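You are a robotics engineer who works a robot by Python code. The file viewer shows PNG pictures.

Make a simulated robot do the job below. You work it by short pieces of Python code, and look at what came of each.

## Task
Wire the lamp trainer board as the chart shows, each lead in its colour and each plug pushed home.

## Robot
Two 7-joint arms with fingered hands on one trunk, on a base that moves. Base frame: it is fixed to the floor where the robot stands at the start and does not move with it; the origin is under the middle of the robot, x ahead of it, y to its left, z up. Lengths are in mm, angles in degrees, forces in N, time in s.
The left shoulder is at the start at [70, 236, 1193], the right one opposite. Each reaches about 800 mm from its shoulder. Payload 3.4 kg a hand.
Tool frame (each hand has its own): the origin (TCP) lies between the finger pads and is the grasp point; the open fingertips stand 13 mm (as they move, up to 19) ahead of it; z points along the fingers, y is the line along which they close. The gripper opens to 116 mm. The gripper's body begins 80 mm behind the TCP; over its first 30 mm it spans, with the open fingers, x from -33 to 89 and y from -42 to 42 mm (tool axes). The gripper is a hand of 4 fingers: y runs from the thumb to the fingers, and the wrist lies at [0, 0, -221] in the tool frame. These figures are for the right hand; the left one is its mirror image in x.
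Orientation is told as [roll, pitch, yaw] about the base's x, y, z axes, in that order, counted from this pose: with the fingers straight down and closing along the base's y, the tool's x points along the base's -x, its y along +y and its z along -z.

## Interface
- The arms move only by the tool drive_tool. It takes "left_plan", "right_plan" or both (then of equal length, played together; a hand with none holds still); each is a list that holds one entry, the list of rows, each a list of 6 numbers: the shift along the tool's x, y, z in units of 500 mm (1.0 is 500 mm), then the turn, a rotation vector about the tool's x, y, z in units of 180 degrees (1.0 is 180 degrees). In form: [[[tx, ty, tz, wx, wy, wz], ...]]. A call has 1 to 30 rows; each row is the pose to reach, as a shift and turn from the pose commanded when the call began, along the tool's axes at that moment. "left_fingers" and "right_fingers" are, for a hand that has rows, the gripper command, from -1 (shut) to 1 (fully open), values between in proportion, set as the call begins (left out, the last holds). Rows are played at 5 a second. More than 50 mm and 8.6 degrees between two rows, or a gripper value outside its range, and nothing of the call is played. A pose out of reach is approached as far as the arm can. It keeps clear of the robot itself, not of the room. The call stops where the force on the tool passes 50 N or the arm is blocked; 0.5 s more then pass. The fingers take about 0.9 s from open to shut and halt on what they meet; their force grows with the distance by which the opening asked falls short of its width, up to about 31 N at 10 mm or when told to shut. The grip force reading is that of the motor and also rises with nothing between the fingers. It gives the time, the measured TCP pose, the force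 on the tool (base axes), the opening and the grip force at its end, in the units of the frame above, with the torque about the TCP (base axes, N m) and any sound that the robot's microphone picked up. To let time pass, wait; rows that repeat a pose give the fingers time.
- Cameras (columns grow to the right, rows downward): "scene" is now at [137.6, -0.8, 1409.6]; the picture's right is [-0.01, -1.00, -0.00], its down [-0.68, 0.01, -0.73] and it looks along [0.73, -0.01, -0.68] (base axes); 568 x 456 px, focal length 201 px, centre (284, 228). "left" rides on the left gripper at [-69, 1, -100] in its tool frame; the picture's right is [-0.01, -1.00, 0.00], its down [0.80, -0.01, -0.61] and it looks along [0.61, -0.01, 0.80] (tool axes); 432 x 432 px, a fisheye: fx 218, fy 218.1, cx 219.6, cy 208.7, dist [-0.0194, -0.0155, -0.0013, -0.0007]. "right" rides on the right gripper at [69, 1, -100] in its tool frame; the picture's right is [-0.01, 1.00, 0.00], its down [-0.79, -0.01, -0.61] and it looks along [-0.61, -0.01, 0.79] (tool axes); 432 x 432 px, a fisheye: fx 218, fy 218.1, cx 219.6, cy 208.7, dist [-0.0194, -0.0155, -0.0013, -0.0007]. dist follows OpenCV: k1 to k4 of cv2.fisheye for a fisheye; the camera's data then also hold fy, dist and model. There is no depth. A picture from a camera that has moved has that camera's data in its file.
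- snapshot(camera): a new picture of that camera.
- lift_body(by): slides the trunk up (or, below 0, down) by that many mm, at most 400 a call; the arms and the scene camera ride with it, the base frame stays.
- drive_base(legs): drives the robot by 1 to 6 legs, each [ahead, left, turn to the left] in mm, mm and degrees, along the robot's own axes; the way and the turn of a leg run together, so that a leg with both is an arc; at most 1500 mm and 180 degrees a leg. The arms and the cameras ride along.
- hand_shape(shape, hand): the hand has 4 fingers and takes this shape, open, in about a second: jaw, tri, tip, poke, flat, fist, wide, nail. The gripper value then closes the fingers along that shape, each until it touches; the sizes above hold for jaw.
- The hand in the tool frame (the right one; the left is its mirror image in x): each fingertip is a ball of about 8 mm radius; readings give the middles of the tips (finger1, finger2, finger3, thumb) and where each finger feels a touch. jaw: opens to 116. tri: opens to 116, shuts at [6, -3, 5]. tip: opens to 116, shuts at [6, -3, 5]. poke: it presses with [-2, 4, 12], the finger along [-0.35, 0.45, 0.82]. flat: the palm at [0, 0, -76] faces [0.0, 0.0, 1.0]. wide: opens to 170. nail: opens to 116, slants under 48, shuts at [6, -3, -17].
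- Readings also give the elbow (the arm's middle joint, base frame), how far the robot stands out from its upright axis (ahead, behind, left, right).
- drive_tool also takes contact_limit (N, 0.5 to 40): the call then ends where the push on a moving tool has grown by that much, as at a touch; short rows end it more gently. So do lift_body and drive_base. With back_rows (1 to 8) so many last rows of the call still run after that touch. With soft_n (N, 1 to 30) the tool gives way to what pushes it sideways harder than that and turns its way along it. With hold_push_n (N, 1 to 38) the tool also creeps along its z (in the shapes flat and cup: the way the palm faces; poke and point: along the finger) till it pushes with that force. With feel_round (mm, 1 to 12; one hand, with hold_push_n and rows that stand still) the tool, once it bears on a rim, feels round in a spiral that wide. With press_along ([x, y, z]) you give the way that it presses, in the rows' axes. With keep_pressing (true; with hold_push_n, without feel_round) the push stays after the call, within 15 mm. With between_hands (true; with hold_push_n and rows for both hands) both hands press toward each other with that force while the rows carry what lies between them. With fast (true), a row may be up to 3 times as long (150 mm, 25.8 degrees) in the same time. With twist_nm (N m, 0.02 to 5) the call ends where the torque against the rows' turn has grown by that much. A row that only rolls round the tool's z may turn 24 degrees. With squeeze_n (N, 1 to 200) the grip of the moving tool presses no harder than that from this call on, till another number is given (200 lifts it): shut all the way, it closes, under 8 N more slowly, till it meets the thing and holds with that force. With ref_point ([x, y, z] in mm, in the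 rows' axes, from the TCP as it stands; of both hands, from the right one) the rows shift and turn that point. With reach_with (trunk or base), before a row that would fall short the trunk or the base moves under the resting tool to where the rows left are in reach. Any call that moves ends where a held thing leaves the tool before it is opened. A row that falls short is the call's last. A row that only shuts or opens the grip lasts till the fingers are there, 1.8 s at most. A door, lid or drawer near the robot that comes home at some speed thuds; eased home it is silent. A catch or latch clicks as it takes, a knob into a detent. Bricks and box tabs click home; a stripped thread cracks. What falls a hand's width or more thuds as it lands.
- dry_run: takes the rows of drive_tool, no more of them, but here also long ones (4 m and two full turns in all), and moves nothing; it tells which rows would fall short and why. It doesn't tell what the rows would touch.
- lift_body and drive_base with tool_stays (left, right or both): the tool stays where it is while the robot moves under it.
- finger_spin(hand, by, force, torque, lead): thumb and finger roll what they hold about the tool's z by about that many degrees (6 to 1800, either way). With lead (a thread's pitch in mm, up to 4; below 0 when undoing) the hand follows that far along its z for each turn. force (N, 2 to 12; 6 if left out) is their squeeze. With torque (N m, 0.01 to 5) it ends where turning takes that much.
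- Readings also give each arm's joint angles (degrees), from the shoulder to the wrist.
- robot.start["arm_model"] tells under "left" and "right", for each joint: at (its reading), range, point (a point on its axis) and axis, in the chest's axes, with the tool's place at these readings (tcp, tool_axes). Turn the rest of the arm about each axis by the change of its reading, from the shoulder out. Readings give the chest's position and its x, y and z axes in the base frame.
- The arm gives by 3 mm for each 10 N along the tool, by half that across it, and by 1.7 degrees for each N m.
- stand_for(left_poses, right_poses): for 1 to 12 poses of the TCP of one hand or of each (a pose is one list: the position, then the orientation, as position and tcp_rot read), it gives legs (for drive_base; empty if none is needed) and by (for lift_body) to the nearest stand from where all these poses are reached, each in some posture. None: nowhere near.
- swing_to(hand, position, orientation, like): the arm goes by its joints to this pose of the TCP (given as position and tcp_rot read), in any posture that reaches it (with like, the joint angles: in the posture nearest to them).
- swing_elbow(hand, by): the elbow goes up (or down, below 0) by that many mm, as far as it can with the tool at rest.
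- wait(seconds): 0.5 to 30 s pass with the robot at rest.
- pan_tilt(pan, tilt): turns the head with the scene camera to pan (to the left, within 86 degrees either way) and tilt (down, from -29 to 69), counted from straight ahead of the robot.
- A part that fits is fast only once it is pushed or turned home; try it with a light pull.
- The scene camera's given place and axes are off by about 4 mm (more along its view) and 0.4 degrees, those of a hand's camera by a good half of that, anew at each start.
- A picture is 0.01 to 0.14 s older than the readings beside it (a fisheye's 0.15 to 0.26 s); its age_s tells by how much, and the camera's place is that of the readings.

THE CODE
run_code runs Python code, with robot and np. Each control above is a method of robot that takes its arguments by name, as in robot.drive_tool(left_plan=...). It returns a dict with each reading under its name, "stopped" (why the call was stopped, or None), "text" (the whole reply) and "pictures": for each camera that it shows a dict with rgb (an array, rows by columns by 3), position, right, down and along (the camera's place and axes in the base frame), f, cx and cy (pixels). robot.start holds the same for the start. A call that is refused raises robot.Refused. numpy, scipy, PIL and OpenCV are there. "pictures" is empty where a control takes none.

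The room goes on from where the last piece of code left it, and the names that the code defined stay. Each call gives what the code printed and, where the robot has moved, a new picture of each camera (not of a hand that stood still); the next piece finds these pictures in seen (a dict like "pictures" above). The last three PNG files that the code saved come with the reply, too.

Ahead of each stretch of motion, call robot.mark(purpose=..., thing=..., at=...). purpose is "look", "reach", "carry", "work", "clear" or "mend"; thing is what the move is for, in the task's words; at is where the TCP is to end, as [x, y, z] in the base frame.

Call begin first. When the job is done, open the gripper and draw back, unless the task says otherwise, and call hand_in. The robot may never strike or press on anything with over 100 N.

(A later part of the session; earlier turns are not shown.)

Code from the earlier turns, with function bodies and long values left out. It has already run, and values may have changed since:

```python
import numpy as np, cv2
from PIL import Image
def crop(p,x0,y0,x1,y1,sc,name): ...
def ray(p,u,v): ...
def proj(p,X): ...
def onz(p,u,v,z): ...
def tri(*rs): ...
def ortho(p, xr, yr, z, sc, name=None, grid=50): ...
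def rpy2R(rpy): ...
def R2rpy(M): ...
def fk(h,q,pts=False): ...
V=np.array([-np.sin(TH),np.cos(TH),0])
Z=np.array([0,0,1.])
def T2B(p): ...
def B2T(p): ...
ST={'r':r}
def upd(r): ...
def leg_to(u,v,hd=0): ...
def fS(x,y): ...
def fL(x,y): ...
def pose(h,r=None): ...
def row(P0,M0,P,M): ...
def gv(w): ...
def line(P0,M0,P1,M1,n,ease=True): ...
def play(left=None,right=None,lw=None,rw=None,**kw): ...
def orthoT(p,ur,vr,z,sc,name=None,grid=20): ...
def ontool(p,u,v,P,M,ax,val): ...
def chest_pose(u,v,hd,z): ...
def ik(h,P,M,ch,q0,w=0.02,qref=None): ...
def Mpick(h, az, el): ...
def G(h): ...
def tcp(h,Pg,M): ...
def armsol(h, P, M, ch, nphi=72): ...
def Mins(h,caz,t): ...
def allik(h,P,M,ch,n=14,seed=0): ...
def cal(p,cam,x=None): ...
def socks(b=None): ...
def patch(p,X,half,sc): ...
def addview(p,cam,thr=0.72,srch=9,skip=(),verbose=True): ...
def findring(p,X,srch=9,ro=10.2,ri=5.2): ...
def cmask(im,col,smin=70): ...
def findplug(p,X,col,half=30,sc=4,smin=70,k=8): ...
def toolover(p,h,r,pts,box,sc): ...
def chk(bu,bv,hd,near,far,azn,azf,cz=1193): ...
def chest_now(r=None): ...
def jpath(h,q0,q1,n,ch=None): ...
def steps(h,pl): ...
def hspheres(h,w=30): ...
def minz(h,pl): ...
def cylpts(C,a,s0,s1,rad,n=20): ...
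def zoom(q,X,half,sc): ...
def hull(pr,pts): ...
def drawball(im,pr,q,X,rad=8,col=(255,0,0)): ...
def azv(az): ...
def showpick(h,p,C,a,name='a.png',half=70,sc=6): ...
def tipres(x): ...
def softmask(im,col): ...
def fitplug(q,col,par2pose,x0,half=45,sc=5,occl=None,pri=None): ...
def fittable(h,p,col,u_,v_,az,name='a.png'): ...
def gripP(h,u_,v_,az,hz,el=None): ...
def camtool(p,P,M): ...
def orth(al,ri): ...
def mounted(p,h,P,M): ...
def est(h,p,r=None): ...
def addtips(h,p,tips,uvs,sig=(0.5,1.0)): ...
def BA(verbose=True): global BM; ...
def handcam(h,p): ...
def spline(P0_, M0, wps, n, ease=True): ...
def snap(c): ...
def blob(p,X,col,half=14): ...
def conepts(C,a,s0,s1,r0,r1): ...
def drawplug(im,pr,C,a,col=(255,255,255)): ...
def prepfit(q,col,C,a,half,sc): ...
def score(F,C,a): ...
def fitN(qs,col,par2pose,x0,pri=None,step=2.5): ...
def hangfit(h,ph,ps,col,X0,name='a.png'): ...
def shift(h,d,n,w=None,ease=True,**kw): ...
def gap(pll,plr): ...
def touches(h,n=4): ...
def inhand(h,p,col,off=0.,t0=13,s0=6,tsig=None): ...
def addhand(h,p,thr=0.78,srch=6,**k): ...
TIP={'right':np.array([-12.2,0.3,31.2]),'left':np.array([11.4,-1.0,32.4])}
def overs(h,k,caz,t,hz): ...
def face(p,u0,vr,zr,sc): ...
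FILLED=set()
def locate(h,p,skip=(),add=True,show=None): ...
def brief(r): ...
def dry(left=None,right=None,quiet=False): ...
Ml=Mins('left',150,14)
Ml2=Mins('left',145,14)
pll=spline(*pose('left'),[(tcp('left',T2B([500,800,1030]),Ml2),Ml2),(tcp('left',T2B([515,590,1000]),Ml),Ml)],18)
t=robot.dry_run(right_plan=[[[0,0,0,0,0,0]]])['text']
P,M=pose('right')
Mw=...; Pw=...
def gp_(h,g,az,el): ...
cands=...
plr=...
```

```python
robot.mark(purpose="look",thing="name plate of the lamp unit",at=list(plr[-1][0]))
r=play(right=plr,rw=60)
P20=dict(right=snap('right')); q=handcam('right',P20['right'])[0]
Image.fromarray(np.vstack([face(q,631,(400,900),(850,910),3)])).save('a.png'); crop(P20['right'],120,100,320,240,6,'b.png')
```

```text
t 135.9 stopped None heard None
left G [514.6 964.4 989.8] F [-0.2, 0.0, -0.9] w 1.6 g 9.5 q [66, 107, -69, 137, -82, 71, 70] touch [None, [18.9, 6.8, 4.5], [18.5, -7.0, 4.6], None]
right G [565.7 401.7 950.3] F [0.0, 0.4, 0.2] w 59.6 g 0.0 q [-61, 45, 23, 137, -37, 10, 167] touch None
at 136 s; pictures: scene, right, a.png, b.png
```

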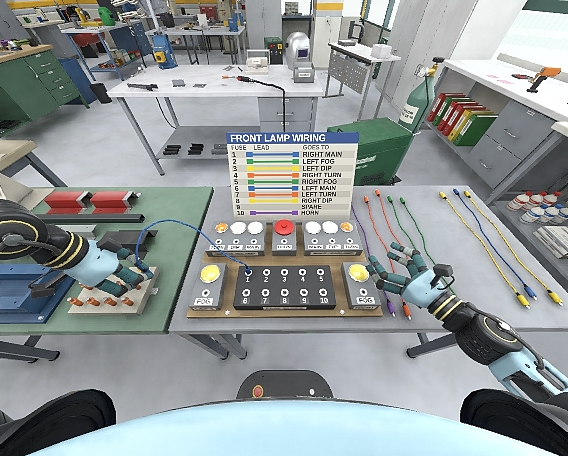

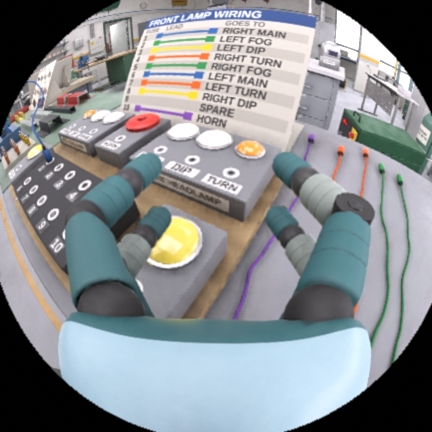

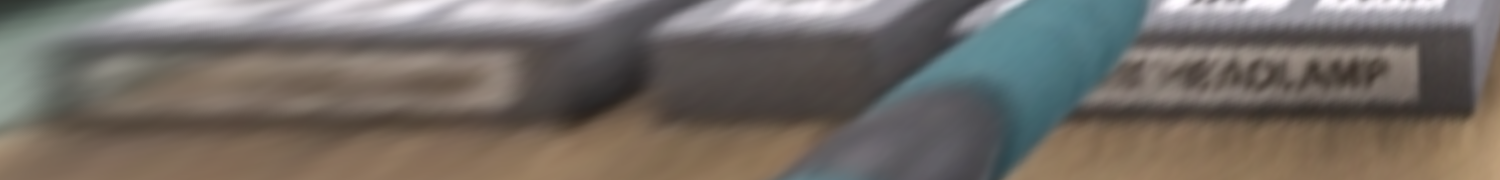

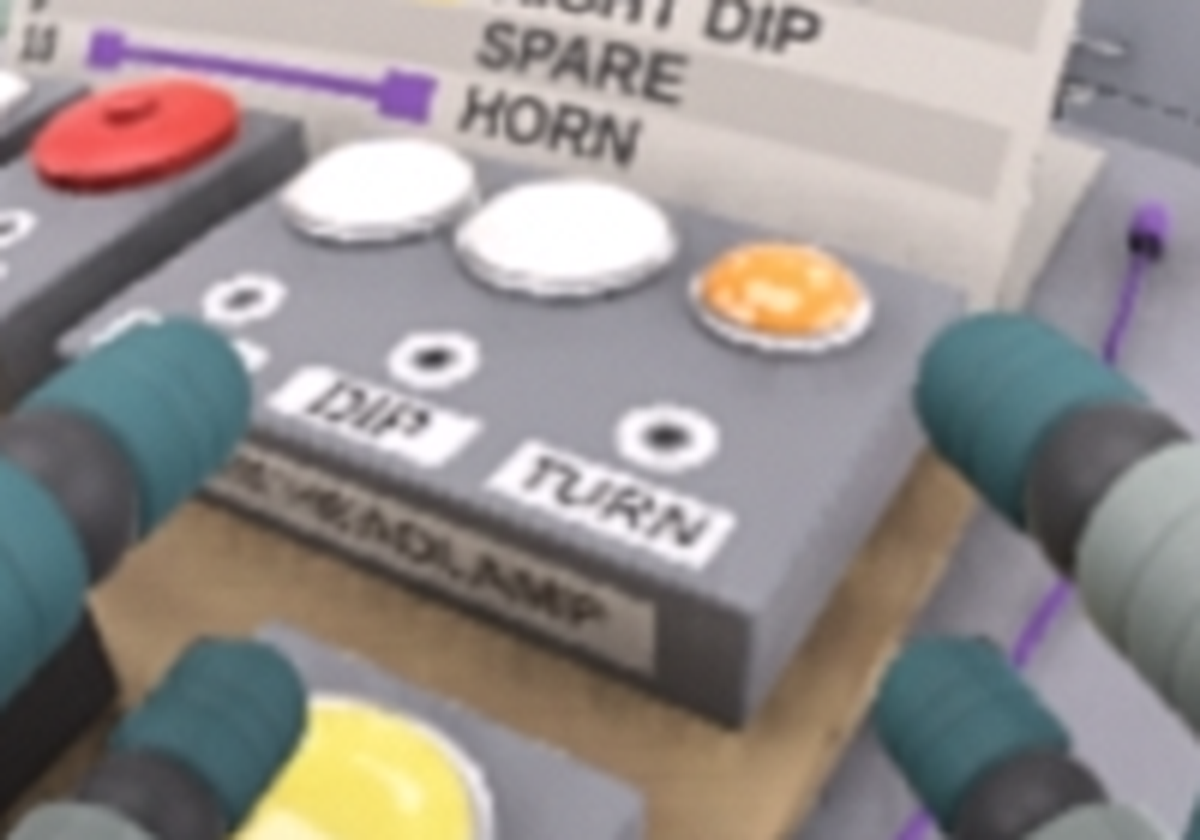

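```python
def gi_(h,g,caz,t=14):
    M=Mins(h,caz,t); return tcp(h,T2B(g),M),M
plr=spline(*pose('right'),[gp_('right',(680,300,1000),12,15),gp_('right',(760,220,1040),0,18)],12); plr+=[plr[-1]]*6
Pl,Ml=overs('left','RM',55,13.5,22)
pll=spline(*pose('left'),[gi_('left',(635,840,1030),95),gi_('left',(680,670,1015),65),(Pl+Z*30+V*10,Ml),(Pl,Ml)],18)
print(gap(pll,plr)[0],steps('left',pll),steps('right',plr))
if dry(left=pll,right=plr):
    robot.mark(purpose="carry",thing="blue lead's other plug to right main",at=list(Pl))
    r=play(left=pll,right=plr,rw=30)
    p=snap('left'); P,M=locate('left',p,show='a.png'); print('tip - socket',B2T(P+M@TIP['left']-socks()['RM']))
    x,tip,a,im=inhand('left',p,'blue',1.0,tsig=3); print(x,tip)
```

```text
[519, 519, 518, 513, 508, 500, 490, 476, 459, 441, 423, 403, 373, 339, 309, 286, 274, 271] (np.float64(32.965427466036715), np.float64(5.833423746804937)) (np.float64(26.353560002004922), np.float64(3.094965506762565))
t 140.8 stopped None heard None
left G [665.5 552.8 952.7] F [-0.1, -0.4, -0.1] w 1.5 g 9.9 q [78, -1, -77, 56, -94, 89, 21] touch [None, [18.8, 5.2, 4.2], [18.8, -6.5, 3.9], None]
right G [ 757.3  219.6 1040.3] F [-0.6, 0.5, -0.6] w 30.7 g 0.1 q [-20, 81, 12, 113, 23, -25, 150] touch None
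rings ['7', '3', '8', '4', '9', 'H'] corr [-0.6 -0.1 -0.3] [-0.02, -0.05, -0.03] rms px 0.11
tip - socket [-0.6 -0.2 24. ]
[-0.5  6.7 12.7 -1.2] [11.5 -1.1 32.8]
at 141 s; pictures: scene, right, left, a.png
```

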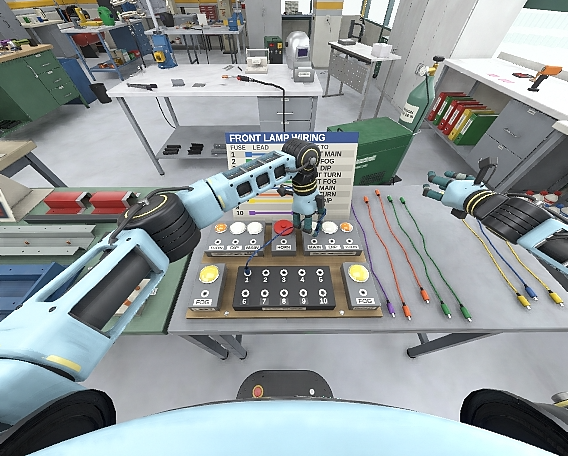

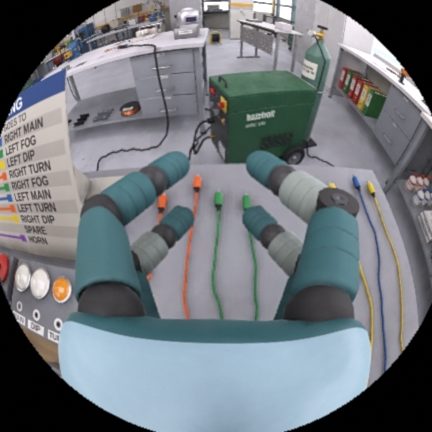

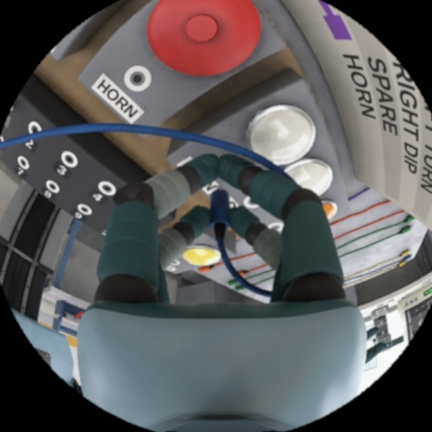

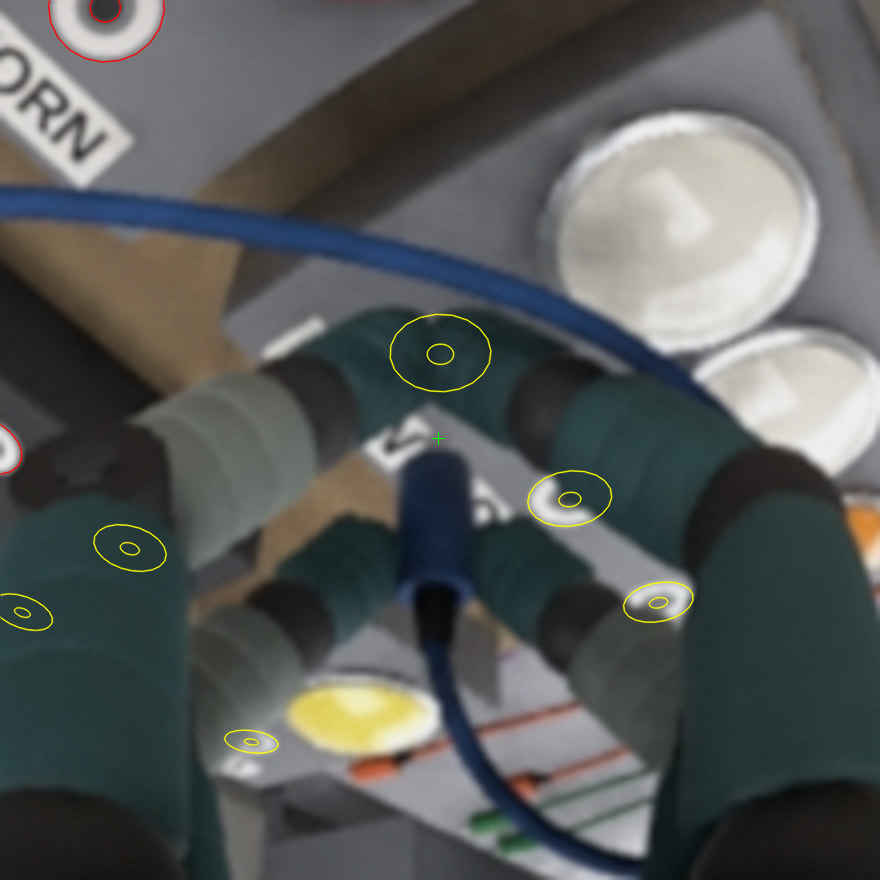

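```python
def enter(h,k,P,M,lim=4):
    P0_,M0=pose(h); e=P+M@TIP[h]-socks()[k]; lat=-e*[1,1,0]; hz=e[2]
    n1=max(1,int(np.ceil((hz-3)/5))); dz=list((hz-3)*np.arange(1,n1+1)/n1)+list(hz-3+np.arange(2,11.1,2))
    robot.mark(purpose="work",thing="plug into socket "+k,at=list(P0_+lat-Z*(hz+10)))
    r=play(**{h:[(P0_+lat*min(1,(i+1)/max(1,n1-1))-Z*d,M0) for i,d in enumerate(dz)]},contact_limit=lim)
    p=snap(h); P,M=locate(h,p,add=False); e=B2T(P+M@TIP[h]-socks()[k]); print('tip - socket',e); return p,e
def push(h,k,depth,wait=0,**kw):
    P0_,M0=pose(h); d=10-depth+7
    pl=[(P0_,M0)]*wait+[(P0_-Z*a,M0) for a in np.linspace(0,d,8)[1:]]
    r=play(**{h:pl},contact_limit=17,**kw); print('down',round(P0_[2]-pose(h)[0][2],1))
    p=snap(h); P,M=locate(h,p,add=False); e=B2T(P+M@TIP[h]-socks()[k]); print('tip - socket',e); return p,e
p,e=enter('left','RM',P,M); crop(p,150,110,290,260,6,'a.png')
```

```text
t 143.2 stopped stopped in row 10 (left hand): the force on the tool changed by as much as was asked; the commanded pose now lies on the row's line, as far along as the tool got heard None
left G [665.7 553.8 925.1] F [0.4, -1.0, 0.8] w 1.5 g 10.3 q [76, -2, -78, 54, -96, 87, 19] touch [None, [18.9, 6.1, 4.0], [19.0, -7.1, 4.2], None]
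right G [ 757.5  219.7 1040.1] F [0.4, 0.0, -0.6] w 30.7 g 0.0 q [-21, 81, 12, 113, 23, -25, 150] touch None
rings ['7', '3', '8', '4', '9', 'H'] corr [-0.6 -0.4  0.3] [-0.03, -0.04, -0.04] rms px 0.11
tip - socket [ 0.2  0.  -2.5]
at 143 s; pictures: scene, left, a.png
```

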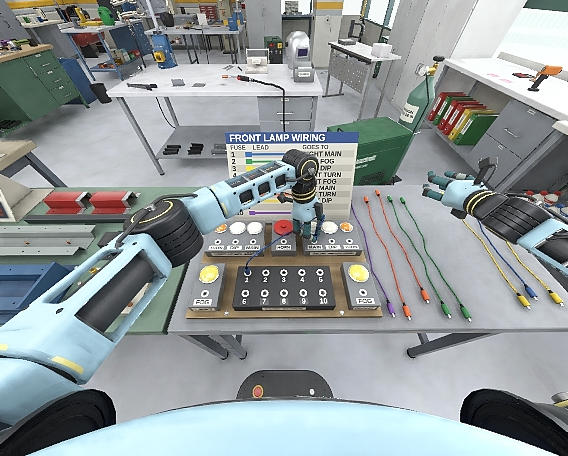

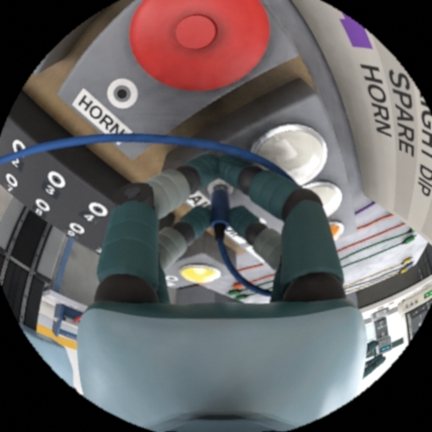

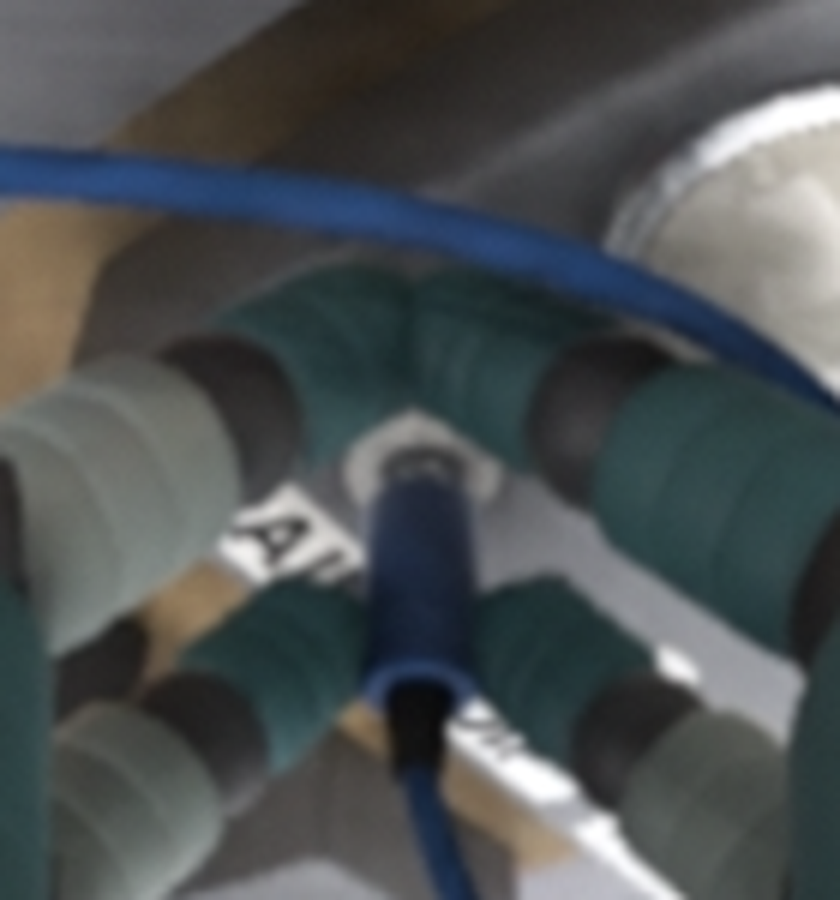

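```python
p,e=push('left','RM',3.5,wait=2,left_fingers=-1,squeeze_n=200); crop(p,150,110,290,260,6,'a.png')
x,tip,a,im=inhand('left',p,'blue',1.0,tsig=3); print(x,tip)
```

```text
t 145.4 stopped None heard snap
left G [665.6 554.1 918.7] F [1.6, -0.7, 12.6] w 1.9 g 31.2 q [75, -2, -79, 54, -96, 86, 18] touch [None, [19.4, 6.3, 3.3], [19.1, -6.9, 4.3], None]
right G [ 755.8  219.2 1041.4] F [0.2, -1.5, 0.6] w 30.7 g 0.1 q [-20, 81, 12, 113, 23, -25, 150] touch None
down 6.5
rings ['7', '3', '8', '4', '9', 'H'] corr [-0.7 -0.1  0.5] [0.02, -0.03, -0.05] rms px 0.1
tip - socket [ 0.  -0.4 -9.1]
[-0.4  6.1 11.1  0. ] [12.4 -0.4 32.3]
at 145 s; pictures: scene, left, a.png
```

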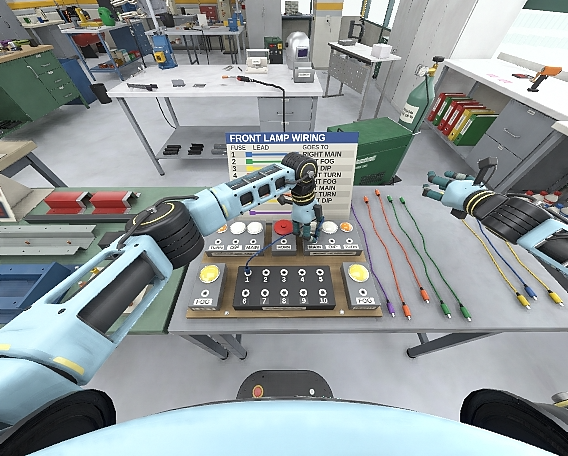

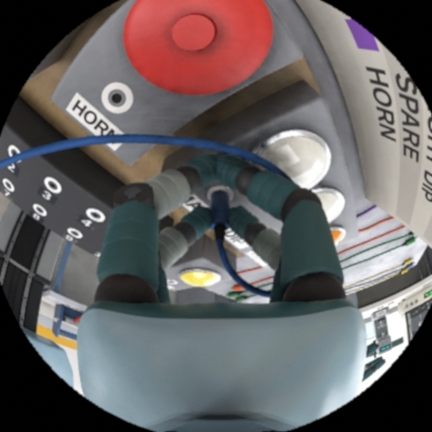

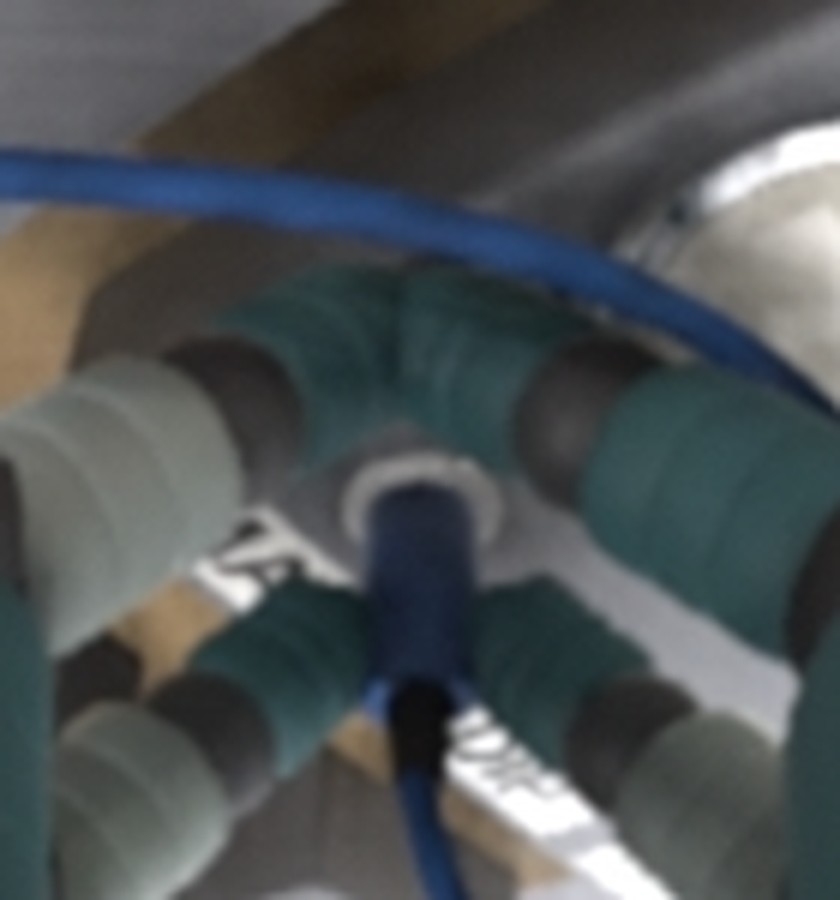

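```python
FILLED.add('RM')
P,M=pose('left')
Pw,Mw=gi_('left',(600,850,1110),90)
pl=[(P+Z*3,M),(P+Z*6.5,M),(P+Z*7,M)]+spline(P+Z*7,M,[(P+Z*50+azv(55)*6,M),(P+Z*150+azv(70)*40,Mins('left',62,14)),(Pw+Z*6.5,Mw)],15)
print(steps('left',pl))
if dry(left=pl):
    robot.mark(purpose="clear",thing="blue plug in right main",at=list(Pw))
    r=play(left=pl,lw=30)
    P21=dict(left=snap('left'),right=snap('right'),scene=snap('scene')); crop(P21['scene'],180,170,400,330,6,'a.png')
```

```text
(np.float64(35.89178260194788), np.float64(3.2120237172058532))
t 149.8 stopped None heard pop
left G [ 598.5  849.5 1113.8] F [-1.2, -0.2, -0.6] w 28.8 g 0.1 q [83, 62, -60, 110, -75, 104, 52] touch None
right G [ 758.9  218.6 1040.3] F [-0.5, -1.5, 0.0] w 30.7 g 0.1 q [-20, 81, 11, 113, 22, -24, 150] touch None
at 150 s; pictures: scene, left, a.png
```

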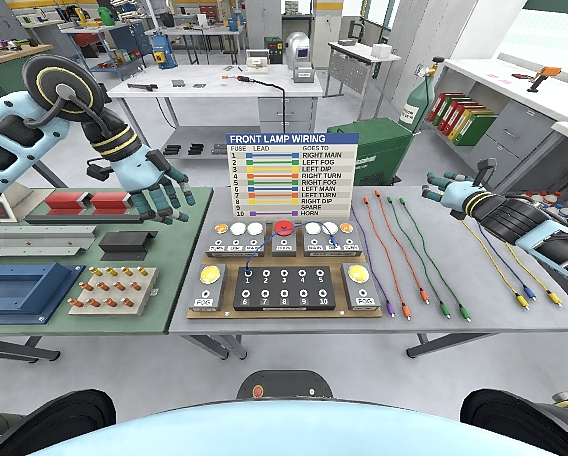

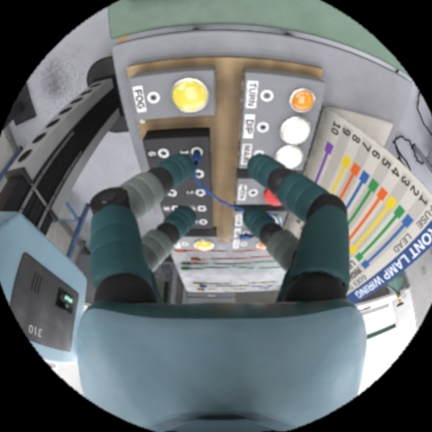

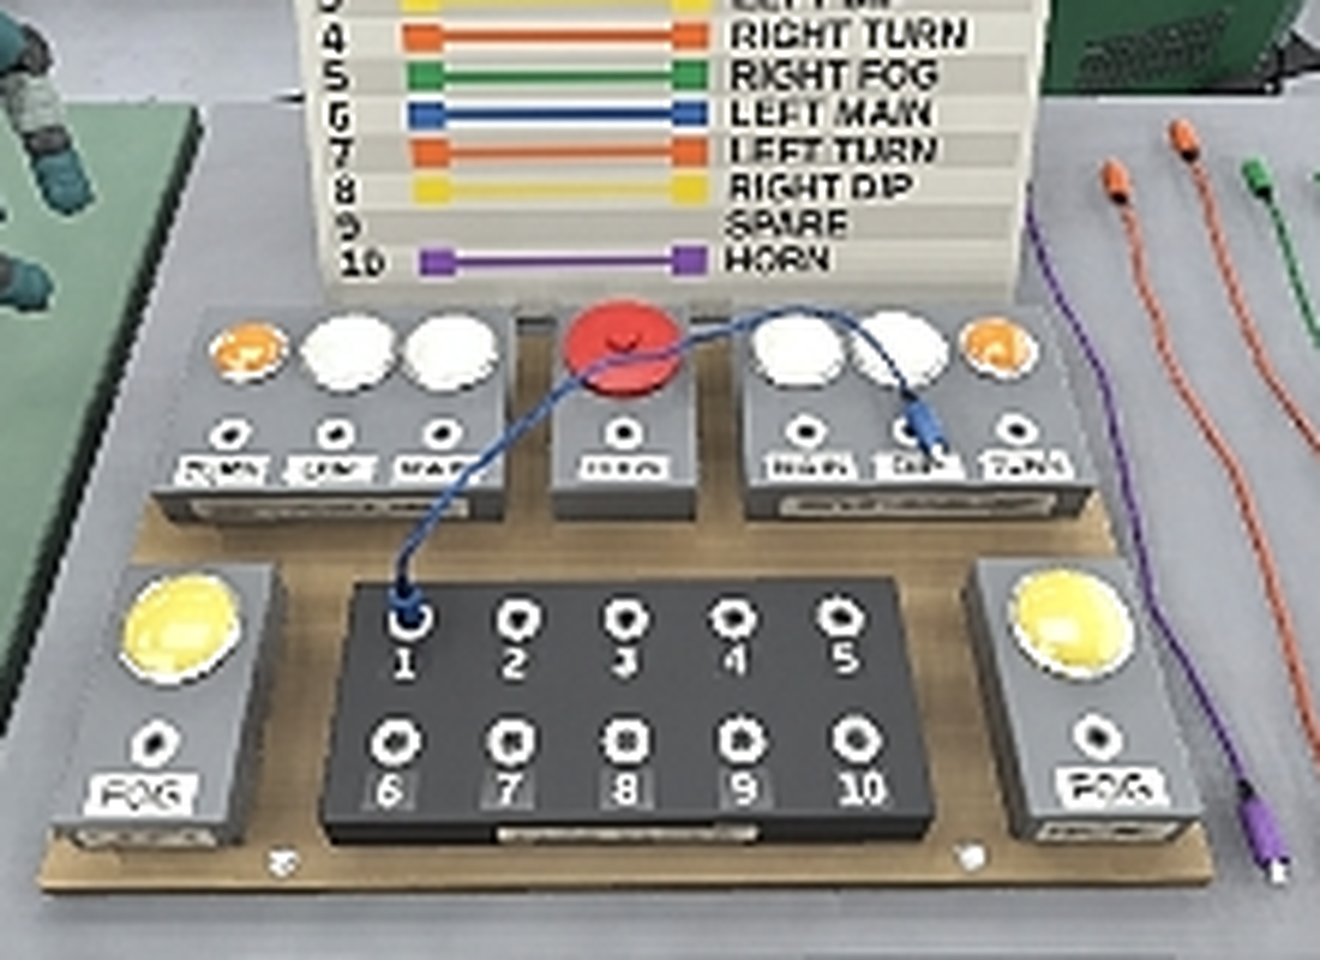

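```python
FILLED.discard('RM')
qs=cal(P21['scene'],'scene')
x,im=fitN([qs],'blue',lambda x:(T2B([x[0],x[1],907]),azv(x[2])),[660,497,205]); print(x)
Image.fromarray(im).save('a.png'); orthoT(qs,(460,800),(380,900),903,2.6,'b.png',20)
def shiftpl(pl,d): return [(P+d,M) for P,M in pl]
def qtrack(h,pl,ch,q0):
    out=[];q=np.array(q0,float)
    for P,M in pl:
        q,e=ik(h,P,M,ch,q,w=np.array([.3,.3,.3,.1,.1,.1,.1])); out.append((np.round(q).astype(int).tolist(),round(e,1)))
    return out
for bv in(500,430):
  ch=chest_pose(175,bv,0,1203)
  for azf in(275,300,330):
    keys=[gi_('left',(598,850-640+bv,1113),90),gi_('left',(640,600,1020),0,5),gi_('left',(655,520,980),-80,0),gp_('left',(660,497,908),-145,90),gp_('left',(650,500,912),azf,90),gp_('left',(650,500,908),azf,50),gp_('left',(650,500,908),azf,13),gp_('left',(666,540,980),azf,60),gi_('left',(666,553,920),-55,13)]
    pl=[]
    for a,b in zip(keys[:-1],keys[1:]): pl+=line(*a,*b,4,False)
    o=qtrack('left',pl,ch,ST['r']['left_joint angles']); print(bv,azf); [print('   ',a) for a in o[11::4]]
```

```text
[669.2 494.2 198.4]
500 275
    ([74, 10, -82, 80, -106, 92, -167], np.float64(0.1))
    ([74, 9, -81, 77, -107, 93, -108], np.float64(0.1))
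    ([66, 37, -80, 97, -89, 53, -123], np.float64(0.2))
    ([35, 39, -55, 91, -55, 45, -172], np.float64(5.1))
    ([57, 29, -52, 96, -102, 86, -120], np.float64(0.3))
    ([65, 1, -61, 61, -127, 113, -95], np.float64(0.4))
500 300
    ([74, 10, -82, 80, -106, 92, -167], np.float64(0.1))
    ([74, 8, -80, 75, -107, 93, -85], np.float64(0.1))
    ([65, 39, -82, 110, -118, 50, -78], np.float64(0.2))
    ([43, 51, -78, 110, -145, 0, -71], np.float64(1.6))
    ([67, 37, -67, 106, -107, 73, -86], np.float64(0.3))
    ([72, 4, -74, 61, -113, 107, -91], np.float64(0.5))
500 330
    ([74, 10, -82, 80, -106, 92, -167], np.float64(0.1))
    ([74, 9, -80, 74, -107, 93, -56], np.float64(0.1))
    ([65, 33, -85, 115, -146, 67, -32], np.float64(0.2))
    ([-20, -4, -22, 120, -164, 29, -117], np.float64(1.2))
    ([34, 7, -32, 112, -157, 105, -77], np.float64(0.4))
    ([62, -1, -56, 61, -133, 115, -97], np.float64(0.7))
430 275
    ([72, 24, -80, 91, -106, 93, -170], np.float64(0.1))
    ([72, 22, -79, 88, -107, 94, -111], np.float64(0.1))
    ([64, 48, -77, 101, -82, 55, -133], np.float64(0.2))
    ([24, 41, -37, 90, -60, 59, -172], np.float64(6.4))
    ([47, 32, -36, 100, -104, 95, -128], np.float64(0.3))
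    ([61, 13, -59, 73, -126, 115, -97], np.float64(0.8))
430 300
    ([72, 24, -80, 91, -106, 93, -170], np.float64(0.1))
    ([72, 22, -78, 86, -107, 94, -87], np.float64(0.1))
    ([63, 52, -79, 114, -110, 47, -89], np.float64(0.2))
    ([57, 62, -95, 111, -134, -12, -76], np.float64(2.1))
    ([78, 52, -79, 110, -95, 64, -93], np.float64(0.3))
    ([78, 18, -85, 73, -101, 101, -91], np.float64(0.4))
430 330
    ([72, 24, -80, 91, -106, 93, -170], np.float64(0.1))
    ([72, 22, -78, 85, -107, 94, -59], np.float64(0.1))
    ([62, 47, -82, 122, -143, 61, -38], np.float64(0.3))
    ([-16, 20, -21, 124, -164, 24, -94], np.float64(1.3))
    ([27, 8, -19, 118, -157, 109, -89], np.float64(0.4))
    ([61, 13, -59, 73, -126, 115, -97], np.float64(0.9))
at 150 s; pictures: a.png, b.png
```

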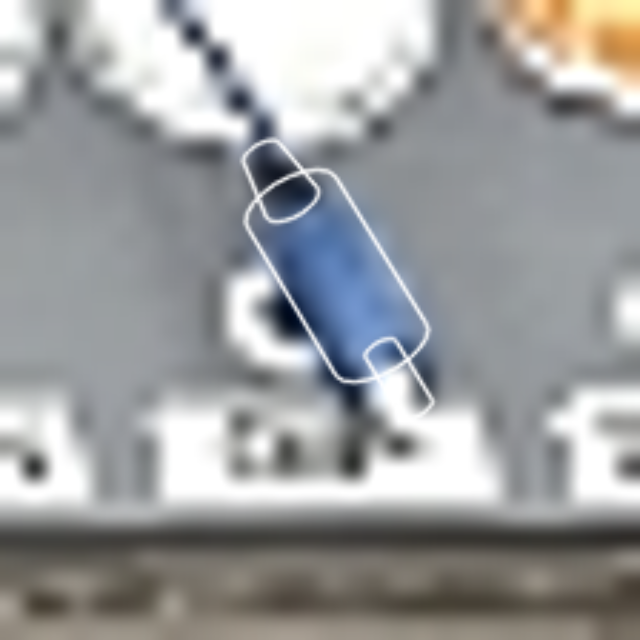

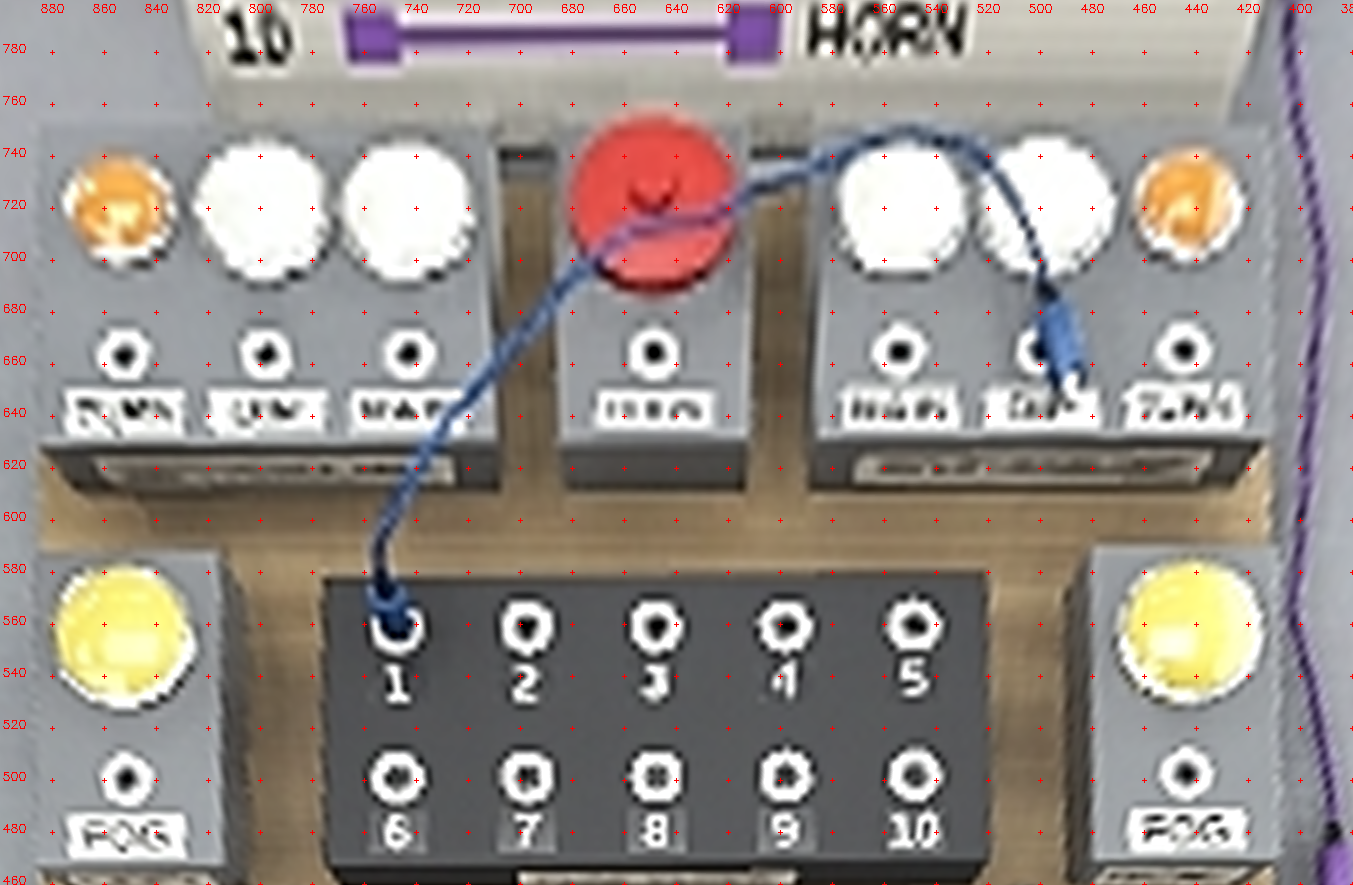

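```python
S1=socks()['1']
Mr=Mins('right',95,13); Pr=tcp('right',S1+Z*(19+22)+azv(95)*18,Mr)
plr=spline(*pose('right'),[gp_('right',(700,420,1060),15,45),gp_('right',(610,660,1040),55,85),(Pr+Z*45,Mr),(Pr,Mr)],24)
pll=line(*pose('left'),*gi_('left',(600,1050,1100),90),10); pll+=[pll[-1]]*14
print(gap(pll,plr)[0],steps('right',plr),minz('right',plr))
if dry(left=pll,right=plr):
    robot.mark(purpose="mend",thing="blue plug in fuse 1",at=list(tcp('right',S1+Z*19,Mr)))
    r=play(left=pll,right=plr,rw=32)
    p=snap('right'); P,M=locate('right',p,show='a.png'); print('grip - socket',B2T(P+M@G('right')-S1))
```

```text
[569, 569, 566, 563, 559, 555, 549, 539, 523, 502, 467, 433, 400, 361, 324, 288, 252, 218, 189, 166, 153, 149, 154, 163] (np.float64(35.686494746745346), np.float64(7.317076524253442)) [187, 190, 193, 196, 199, 201, 202, 203, 202, 200, 198, 195, 192, 188, 185, 181, 175, 168, 158, 147, 135, 122, 102, 75]
t 156.5 stopped None heard None
left G [ 601.7 1049.2 1097.6] F [-0.1, -0.2, -0.4] w 28.8 g 0.0 q [80, 80, -59, 92, -77, 108, 16] touch None
right G [557.6 767.3 938.5] F [0.7, 0.6, 0.0] w 32.3 g 0.1 q [85, -22, -95, 61, 85, -98, 78] touch None
rings ['LD', 'LT', 'LF'] corr [-0.4  0.1  0.8] [-0.01, -0.01, -0.01] rms px 0.06
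grip - socket [-2.4 19.3 39.1]
at 156 s; pictures: scene, right, left, a.png
```

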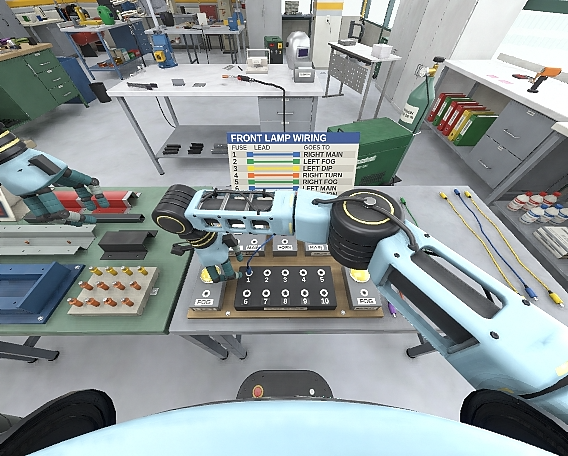

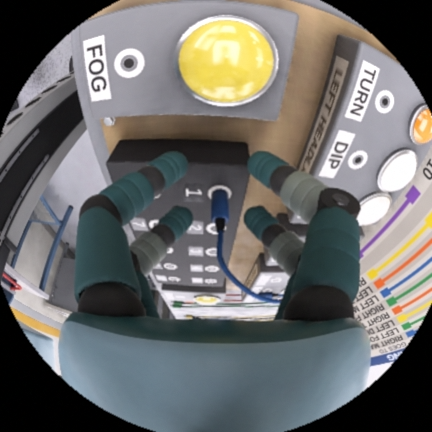

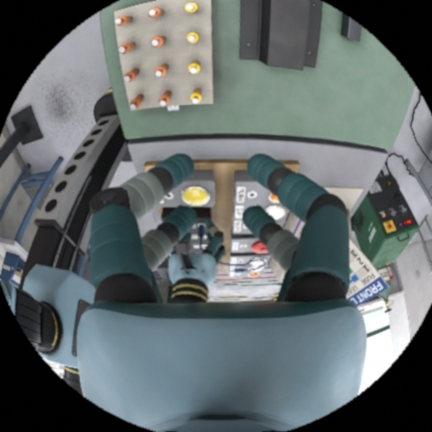

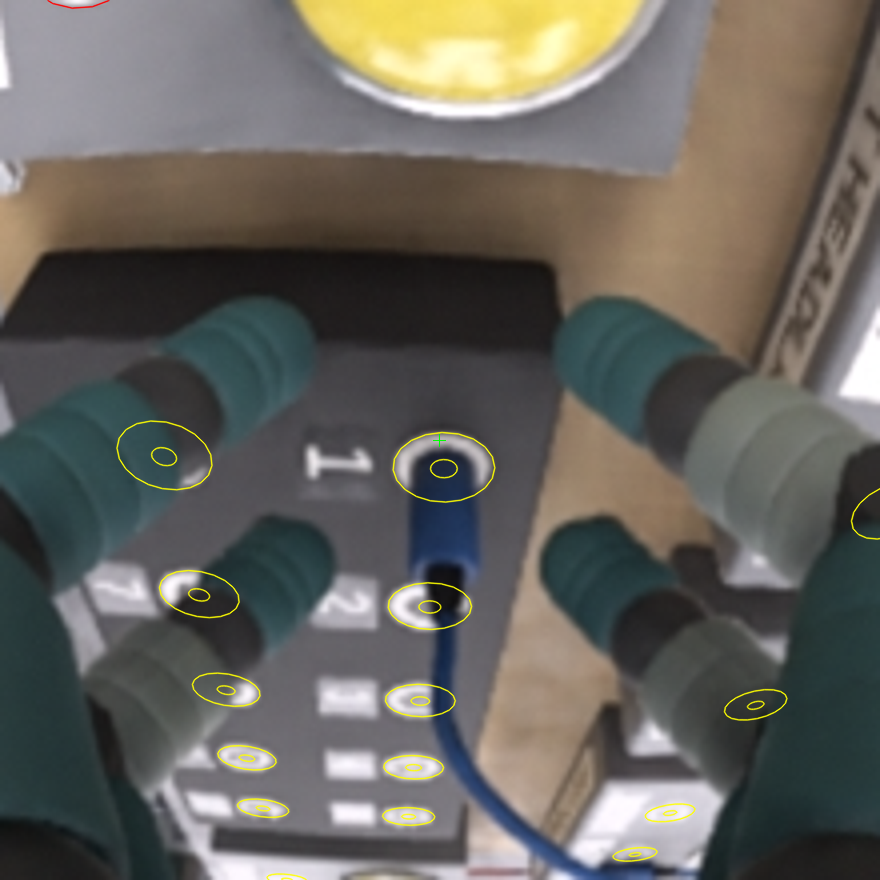

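```python
d=S1+Z*19.0-(P+M@G('right'))
r=shift('right',d,5)
r=upd(robot.drive_tool(right_plan=[[[0,0,0,0,0,0]]],right_fingers=-1,squeeze_n=12)); brief(r)
T_,F_=touches('right',2); print(T_)
p=snap('right'); x,tip,a,im=inhand('right',p,'blue',0,tsig=3); print(x,tip); Image.fromarray(im).save('a.png')
P,M=locate('right',p,add=False); print('grip - socket',B2T(P+M@G('right')-S1))
```

```text
t 157.8 stopped None heard None
left G [ 601.2 1049.  1097.6] F [0.3, -0.2, 0.3] w 28.8 g 0.1 q [80, 80, -59, 92, -77, 108, 16] touch None
right G [561.5 747.6 918.1] F [-0.3, -0.3, 0.1] w 32.3 g 0.1 q [84, -17, -96, 67, 83, -96, 79] touch None
t 160.0 stopped None heard None
left G [ 601.2 1049.  1097.7] F [0.2, 0.7, 0.7] w 28.8 g 0.0 q [80, 80, -59, 92, -77, 108, 16] touch None
right G [561.3 747.5 917.9] F [-0.6, 0.1, 0.9] w 2.6 g 12.1 q [84, -17, -96, 67, 83, -96, 79] touch [None, [-18.4, 7.2, 2.6], [-17.7, -6.3, 5.3], None]
[[None, [-18.4, 6.4, 3.8], [-17.9, -7.2, 4.9], None], [None, [-18.1, 7.2, 4.4], [-18.2, -7.4, 4.7], None]]
[-0.2  6.9 10.2 -0.8] [-13.7  -0.6  33.4]
rings ['LM', 'LD', 'LF'] corr [-0.7 -0.6  0.5] [-0.01, 0.0, -0.0] rms px 0.05
grip - socket [ 0.5 -1.7 18.8]
at 161 s; pictures: scene, right, a.png
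```

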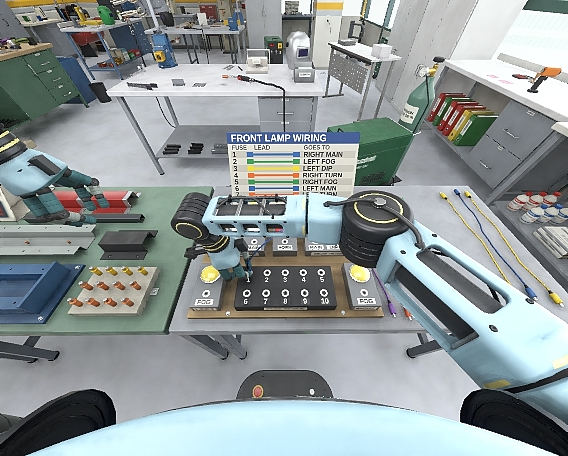

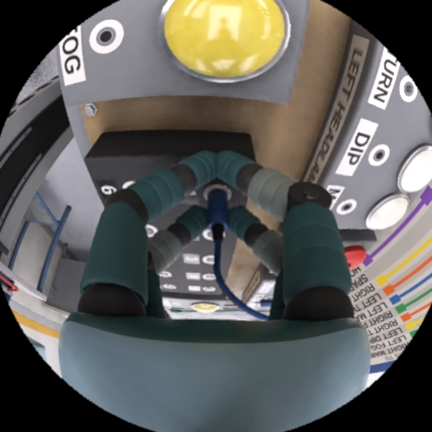

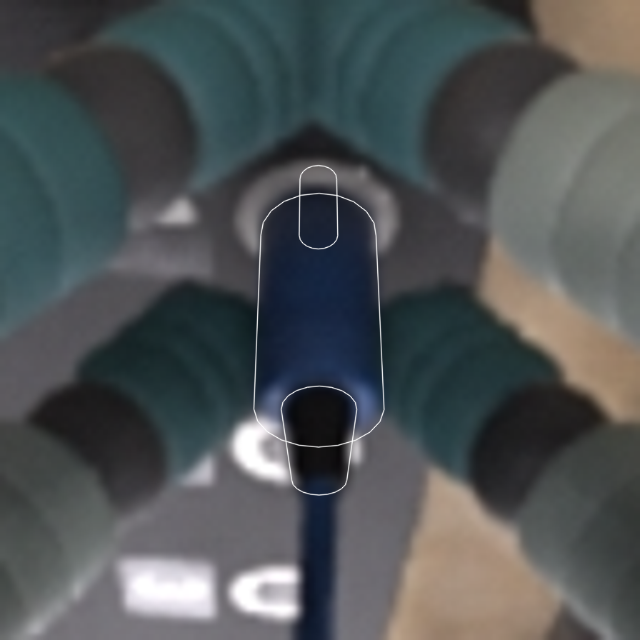

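```python
P0_,M0=pose('right'); d=T2B([-0.3,1.9,0])
r=play(right=[(P0_,M0),(P0_,M0),(P0_+d,M0),(P0_+d,M0)],rw=19)
r=upd(robot.drive_tool(right_plan=[[[0,0,0,0,0,0]]],right_fingers=-1,squeeze_n=20)); brief(r)
T_,F_=touches('right',2); print(T_)
p=snap('right'); P,M=locate('right',p,add=False); print('grip - socket',B2T(P+M@G('right')-S1))
```

```text
t 162.7 stopped None heard None
left G [ 601.5 1049.3 1099.5] F [0.1, -0.1, -0.4] w 28.8 g 0.0 q [80, 80, -59, 92, -77, 108, 16] touch None
right G [559.7 749.  920.1] F [-0.2, 0.5, -0.7] w 19.2 g 0.0 q [84, -17, -96, 66, 83, -96, 79] touch None
t 164.1 stopped None heard None
left G [ 601.5 1049.3 1099.5] F [-0.1, 0.1, -0.5] w 28.8 g 0.0 q [80, 80, -59, 92, -77, 108, 16] touch None
right G [559.6 749.2 919.9] F [0.1, 0.3, -0.4] w 2.7 g 19.9 q [84, -17, -96, 66, 83, -96, 79] touch [None, [-19.1, 6.7, 4.6], [-19.3, -7.5, 4.4], None]
[[None, [-18.2, 7.0, 3.8], [-19.2, -7.7, 4.3], None], [None, [-18.7, 7.0, 3.7], [-18.6, -6.8, 5.6], None]]
rings ['LM', 'LD', 'LT', 'LF'] corr [-0.3 -0.5  0. ] [-0.06, -0.01, 0.02] rms px 0.14
grip - socket [-0.3  0.9 19.2]
at 165 s; pictures: scene
```

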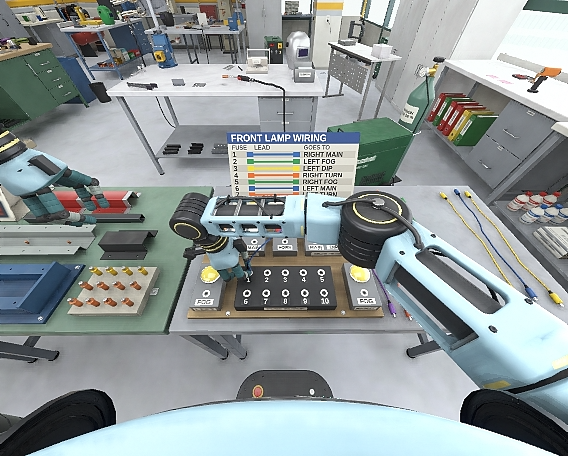

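```python
FILLED.discard('1')
P,M=pose('right')
plr=[(P+Z*a,M) for a in(3,7,12,20)]+spline(P+Z*20,M,[(P+Z*90+T2B([15,-20,0]),Mins('right',85,8)),gp_('right',(660,620,1150),40,55),gp_('right',(722,505,1275),0,0)],24)
print(steps('right',plr))
if dry(right=plr):
    robot.mark(purpose="mend",thing="blue lead, till its free plug hangs",at=list(plr[-1][0]))
    r=play(right=plr)
    crop(snap('scene'),200,130,400,300,6,'a.png')
```

```text
(np.float64(24.456074971649873), np.float64(6.816184266146379))
t 171.5 stopped None heard pop
left G [ 601.8 1049.3 1099.4] F [-0.5, 0.1, 0.7] w 28.8 g 0.1 q [82, 80, -61, 91, -76, 108, 15] touch None
right G [ 723.   505.1 1275.2] F [-0.1, -0.2, 0.4] w 2.4 g 20.0 q [84, 49, -64, 133, 13, -85, 162] touch [None, [-19.7, 7.7, 5.1], [-18.7, -5.9, 4.7], None]
at 172 s; pictures: scene, right, a.png
```

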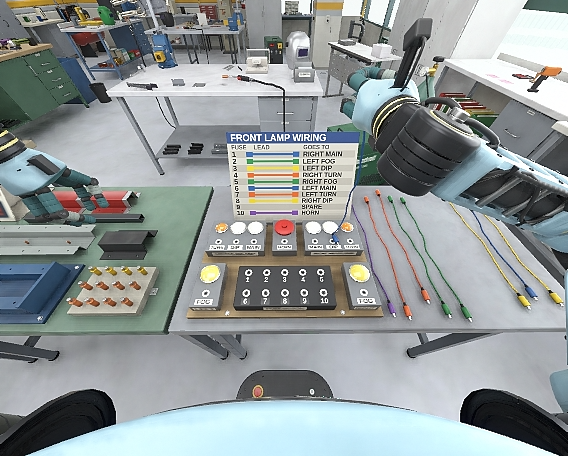

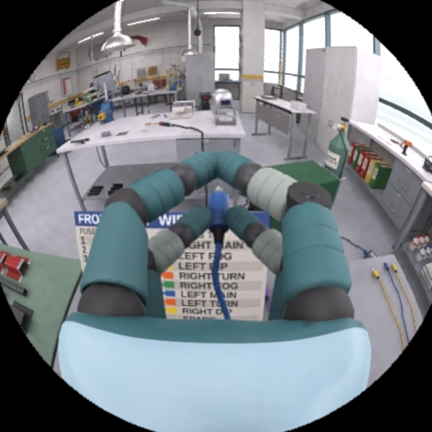

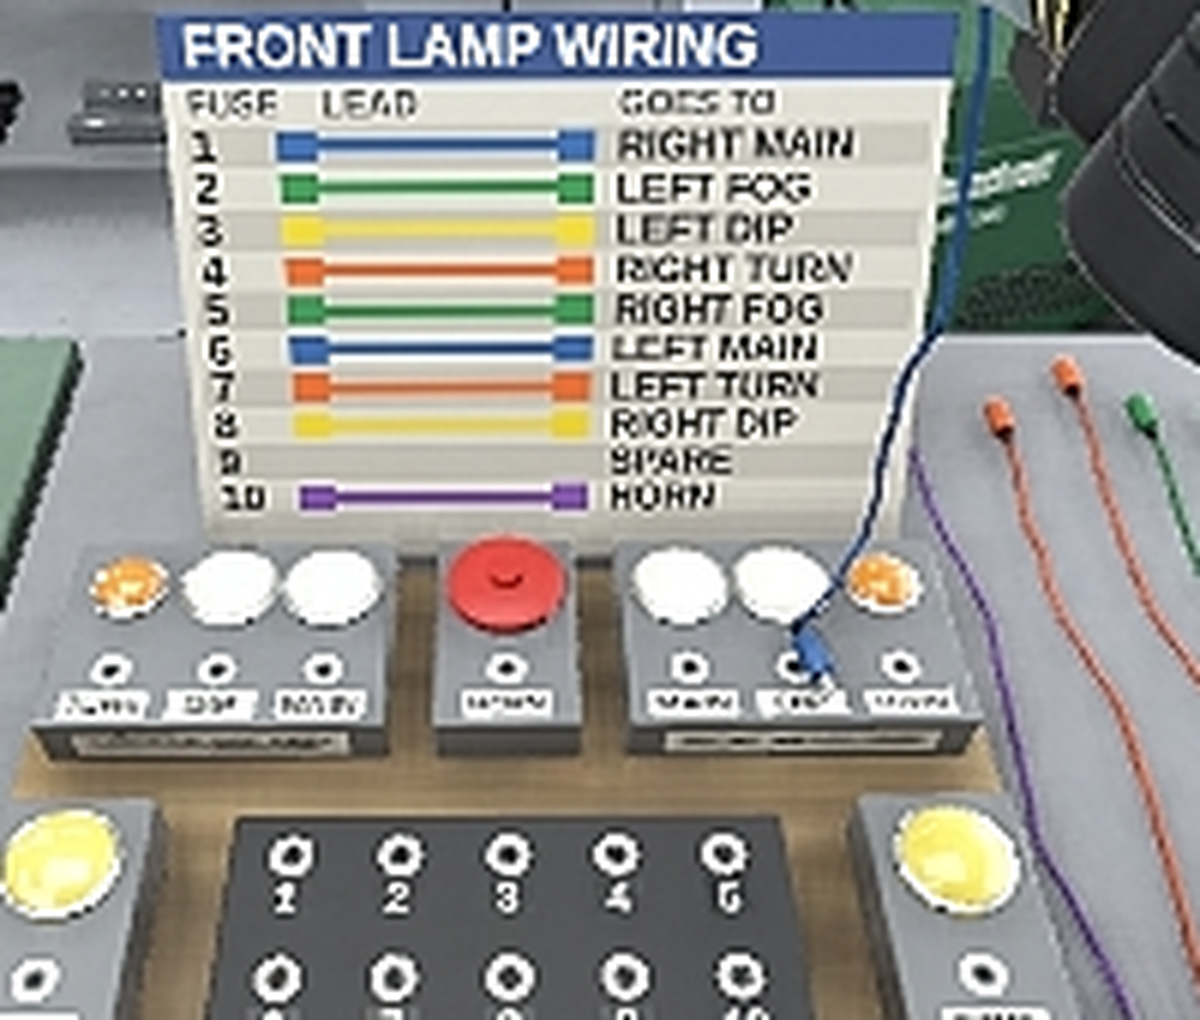

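```python
plr=line(*pose('right'),*gp_('right',(706,505,1368),0,0),18)
pll=spline(*pose('left'),[gi_('left',(640,720,1020),90),gi_('left',(650,535,960),90)],18)
print(gap(pll,plr)[0],steps('left',pll))
if dry(left=pll,right=plr):
    robot.mark(purpose="mend",thing="hanging plug of the blue lead",at=list(pll[-1][0]))
    r=play(left=pll,right=plr,lw=32)
    r=upd(robot.wait(seconds=6))
    pl_,ps=snap('left'),snap('scene'); crop(ps,290,180,390,260,8,'b.png')
    X,P,M=hangfit('left',pl_,ps,'blue',T2B([650,493,955]))
```

```text
[495, 472, 447, 419, 392, 361, 331, 300, 271, 243, 217, 194, 175, 161, 150, 145, 143, 144] (np.float64(33.382837035828416), np.float64(0.04917974859629312))
t 177.0 stopped None heard None
left G [652.1 533.6 959.3] F [-0.8, -0.4, -0.3] w 30.9 g 0.0 q [78, 5, -80, 75, -99, 83, 68] touch None
right G [ 704.3  504.  1367.9] F [0.7, 0.3, 0.0] w 2.4 g 20.6 q [88, 39, -49, 126, 23, -94, 148] touch [None, [-19.8, 6.0, 5.7], [-18.9, -6.0, 4.7], None]
blob [657.7 493.7 964.5] [0.3, 0.3] fit [657.6 491.2 964.3] grip now [651.7 533.  959.2]
at 183 s; pictures: scene, right, left, b.png, a.png
```

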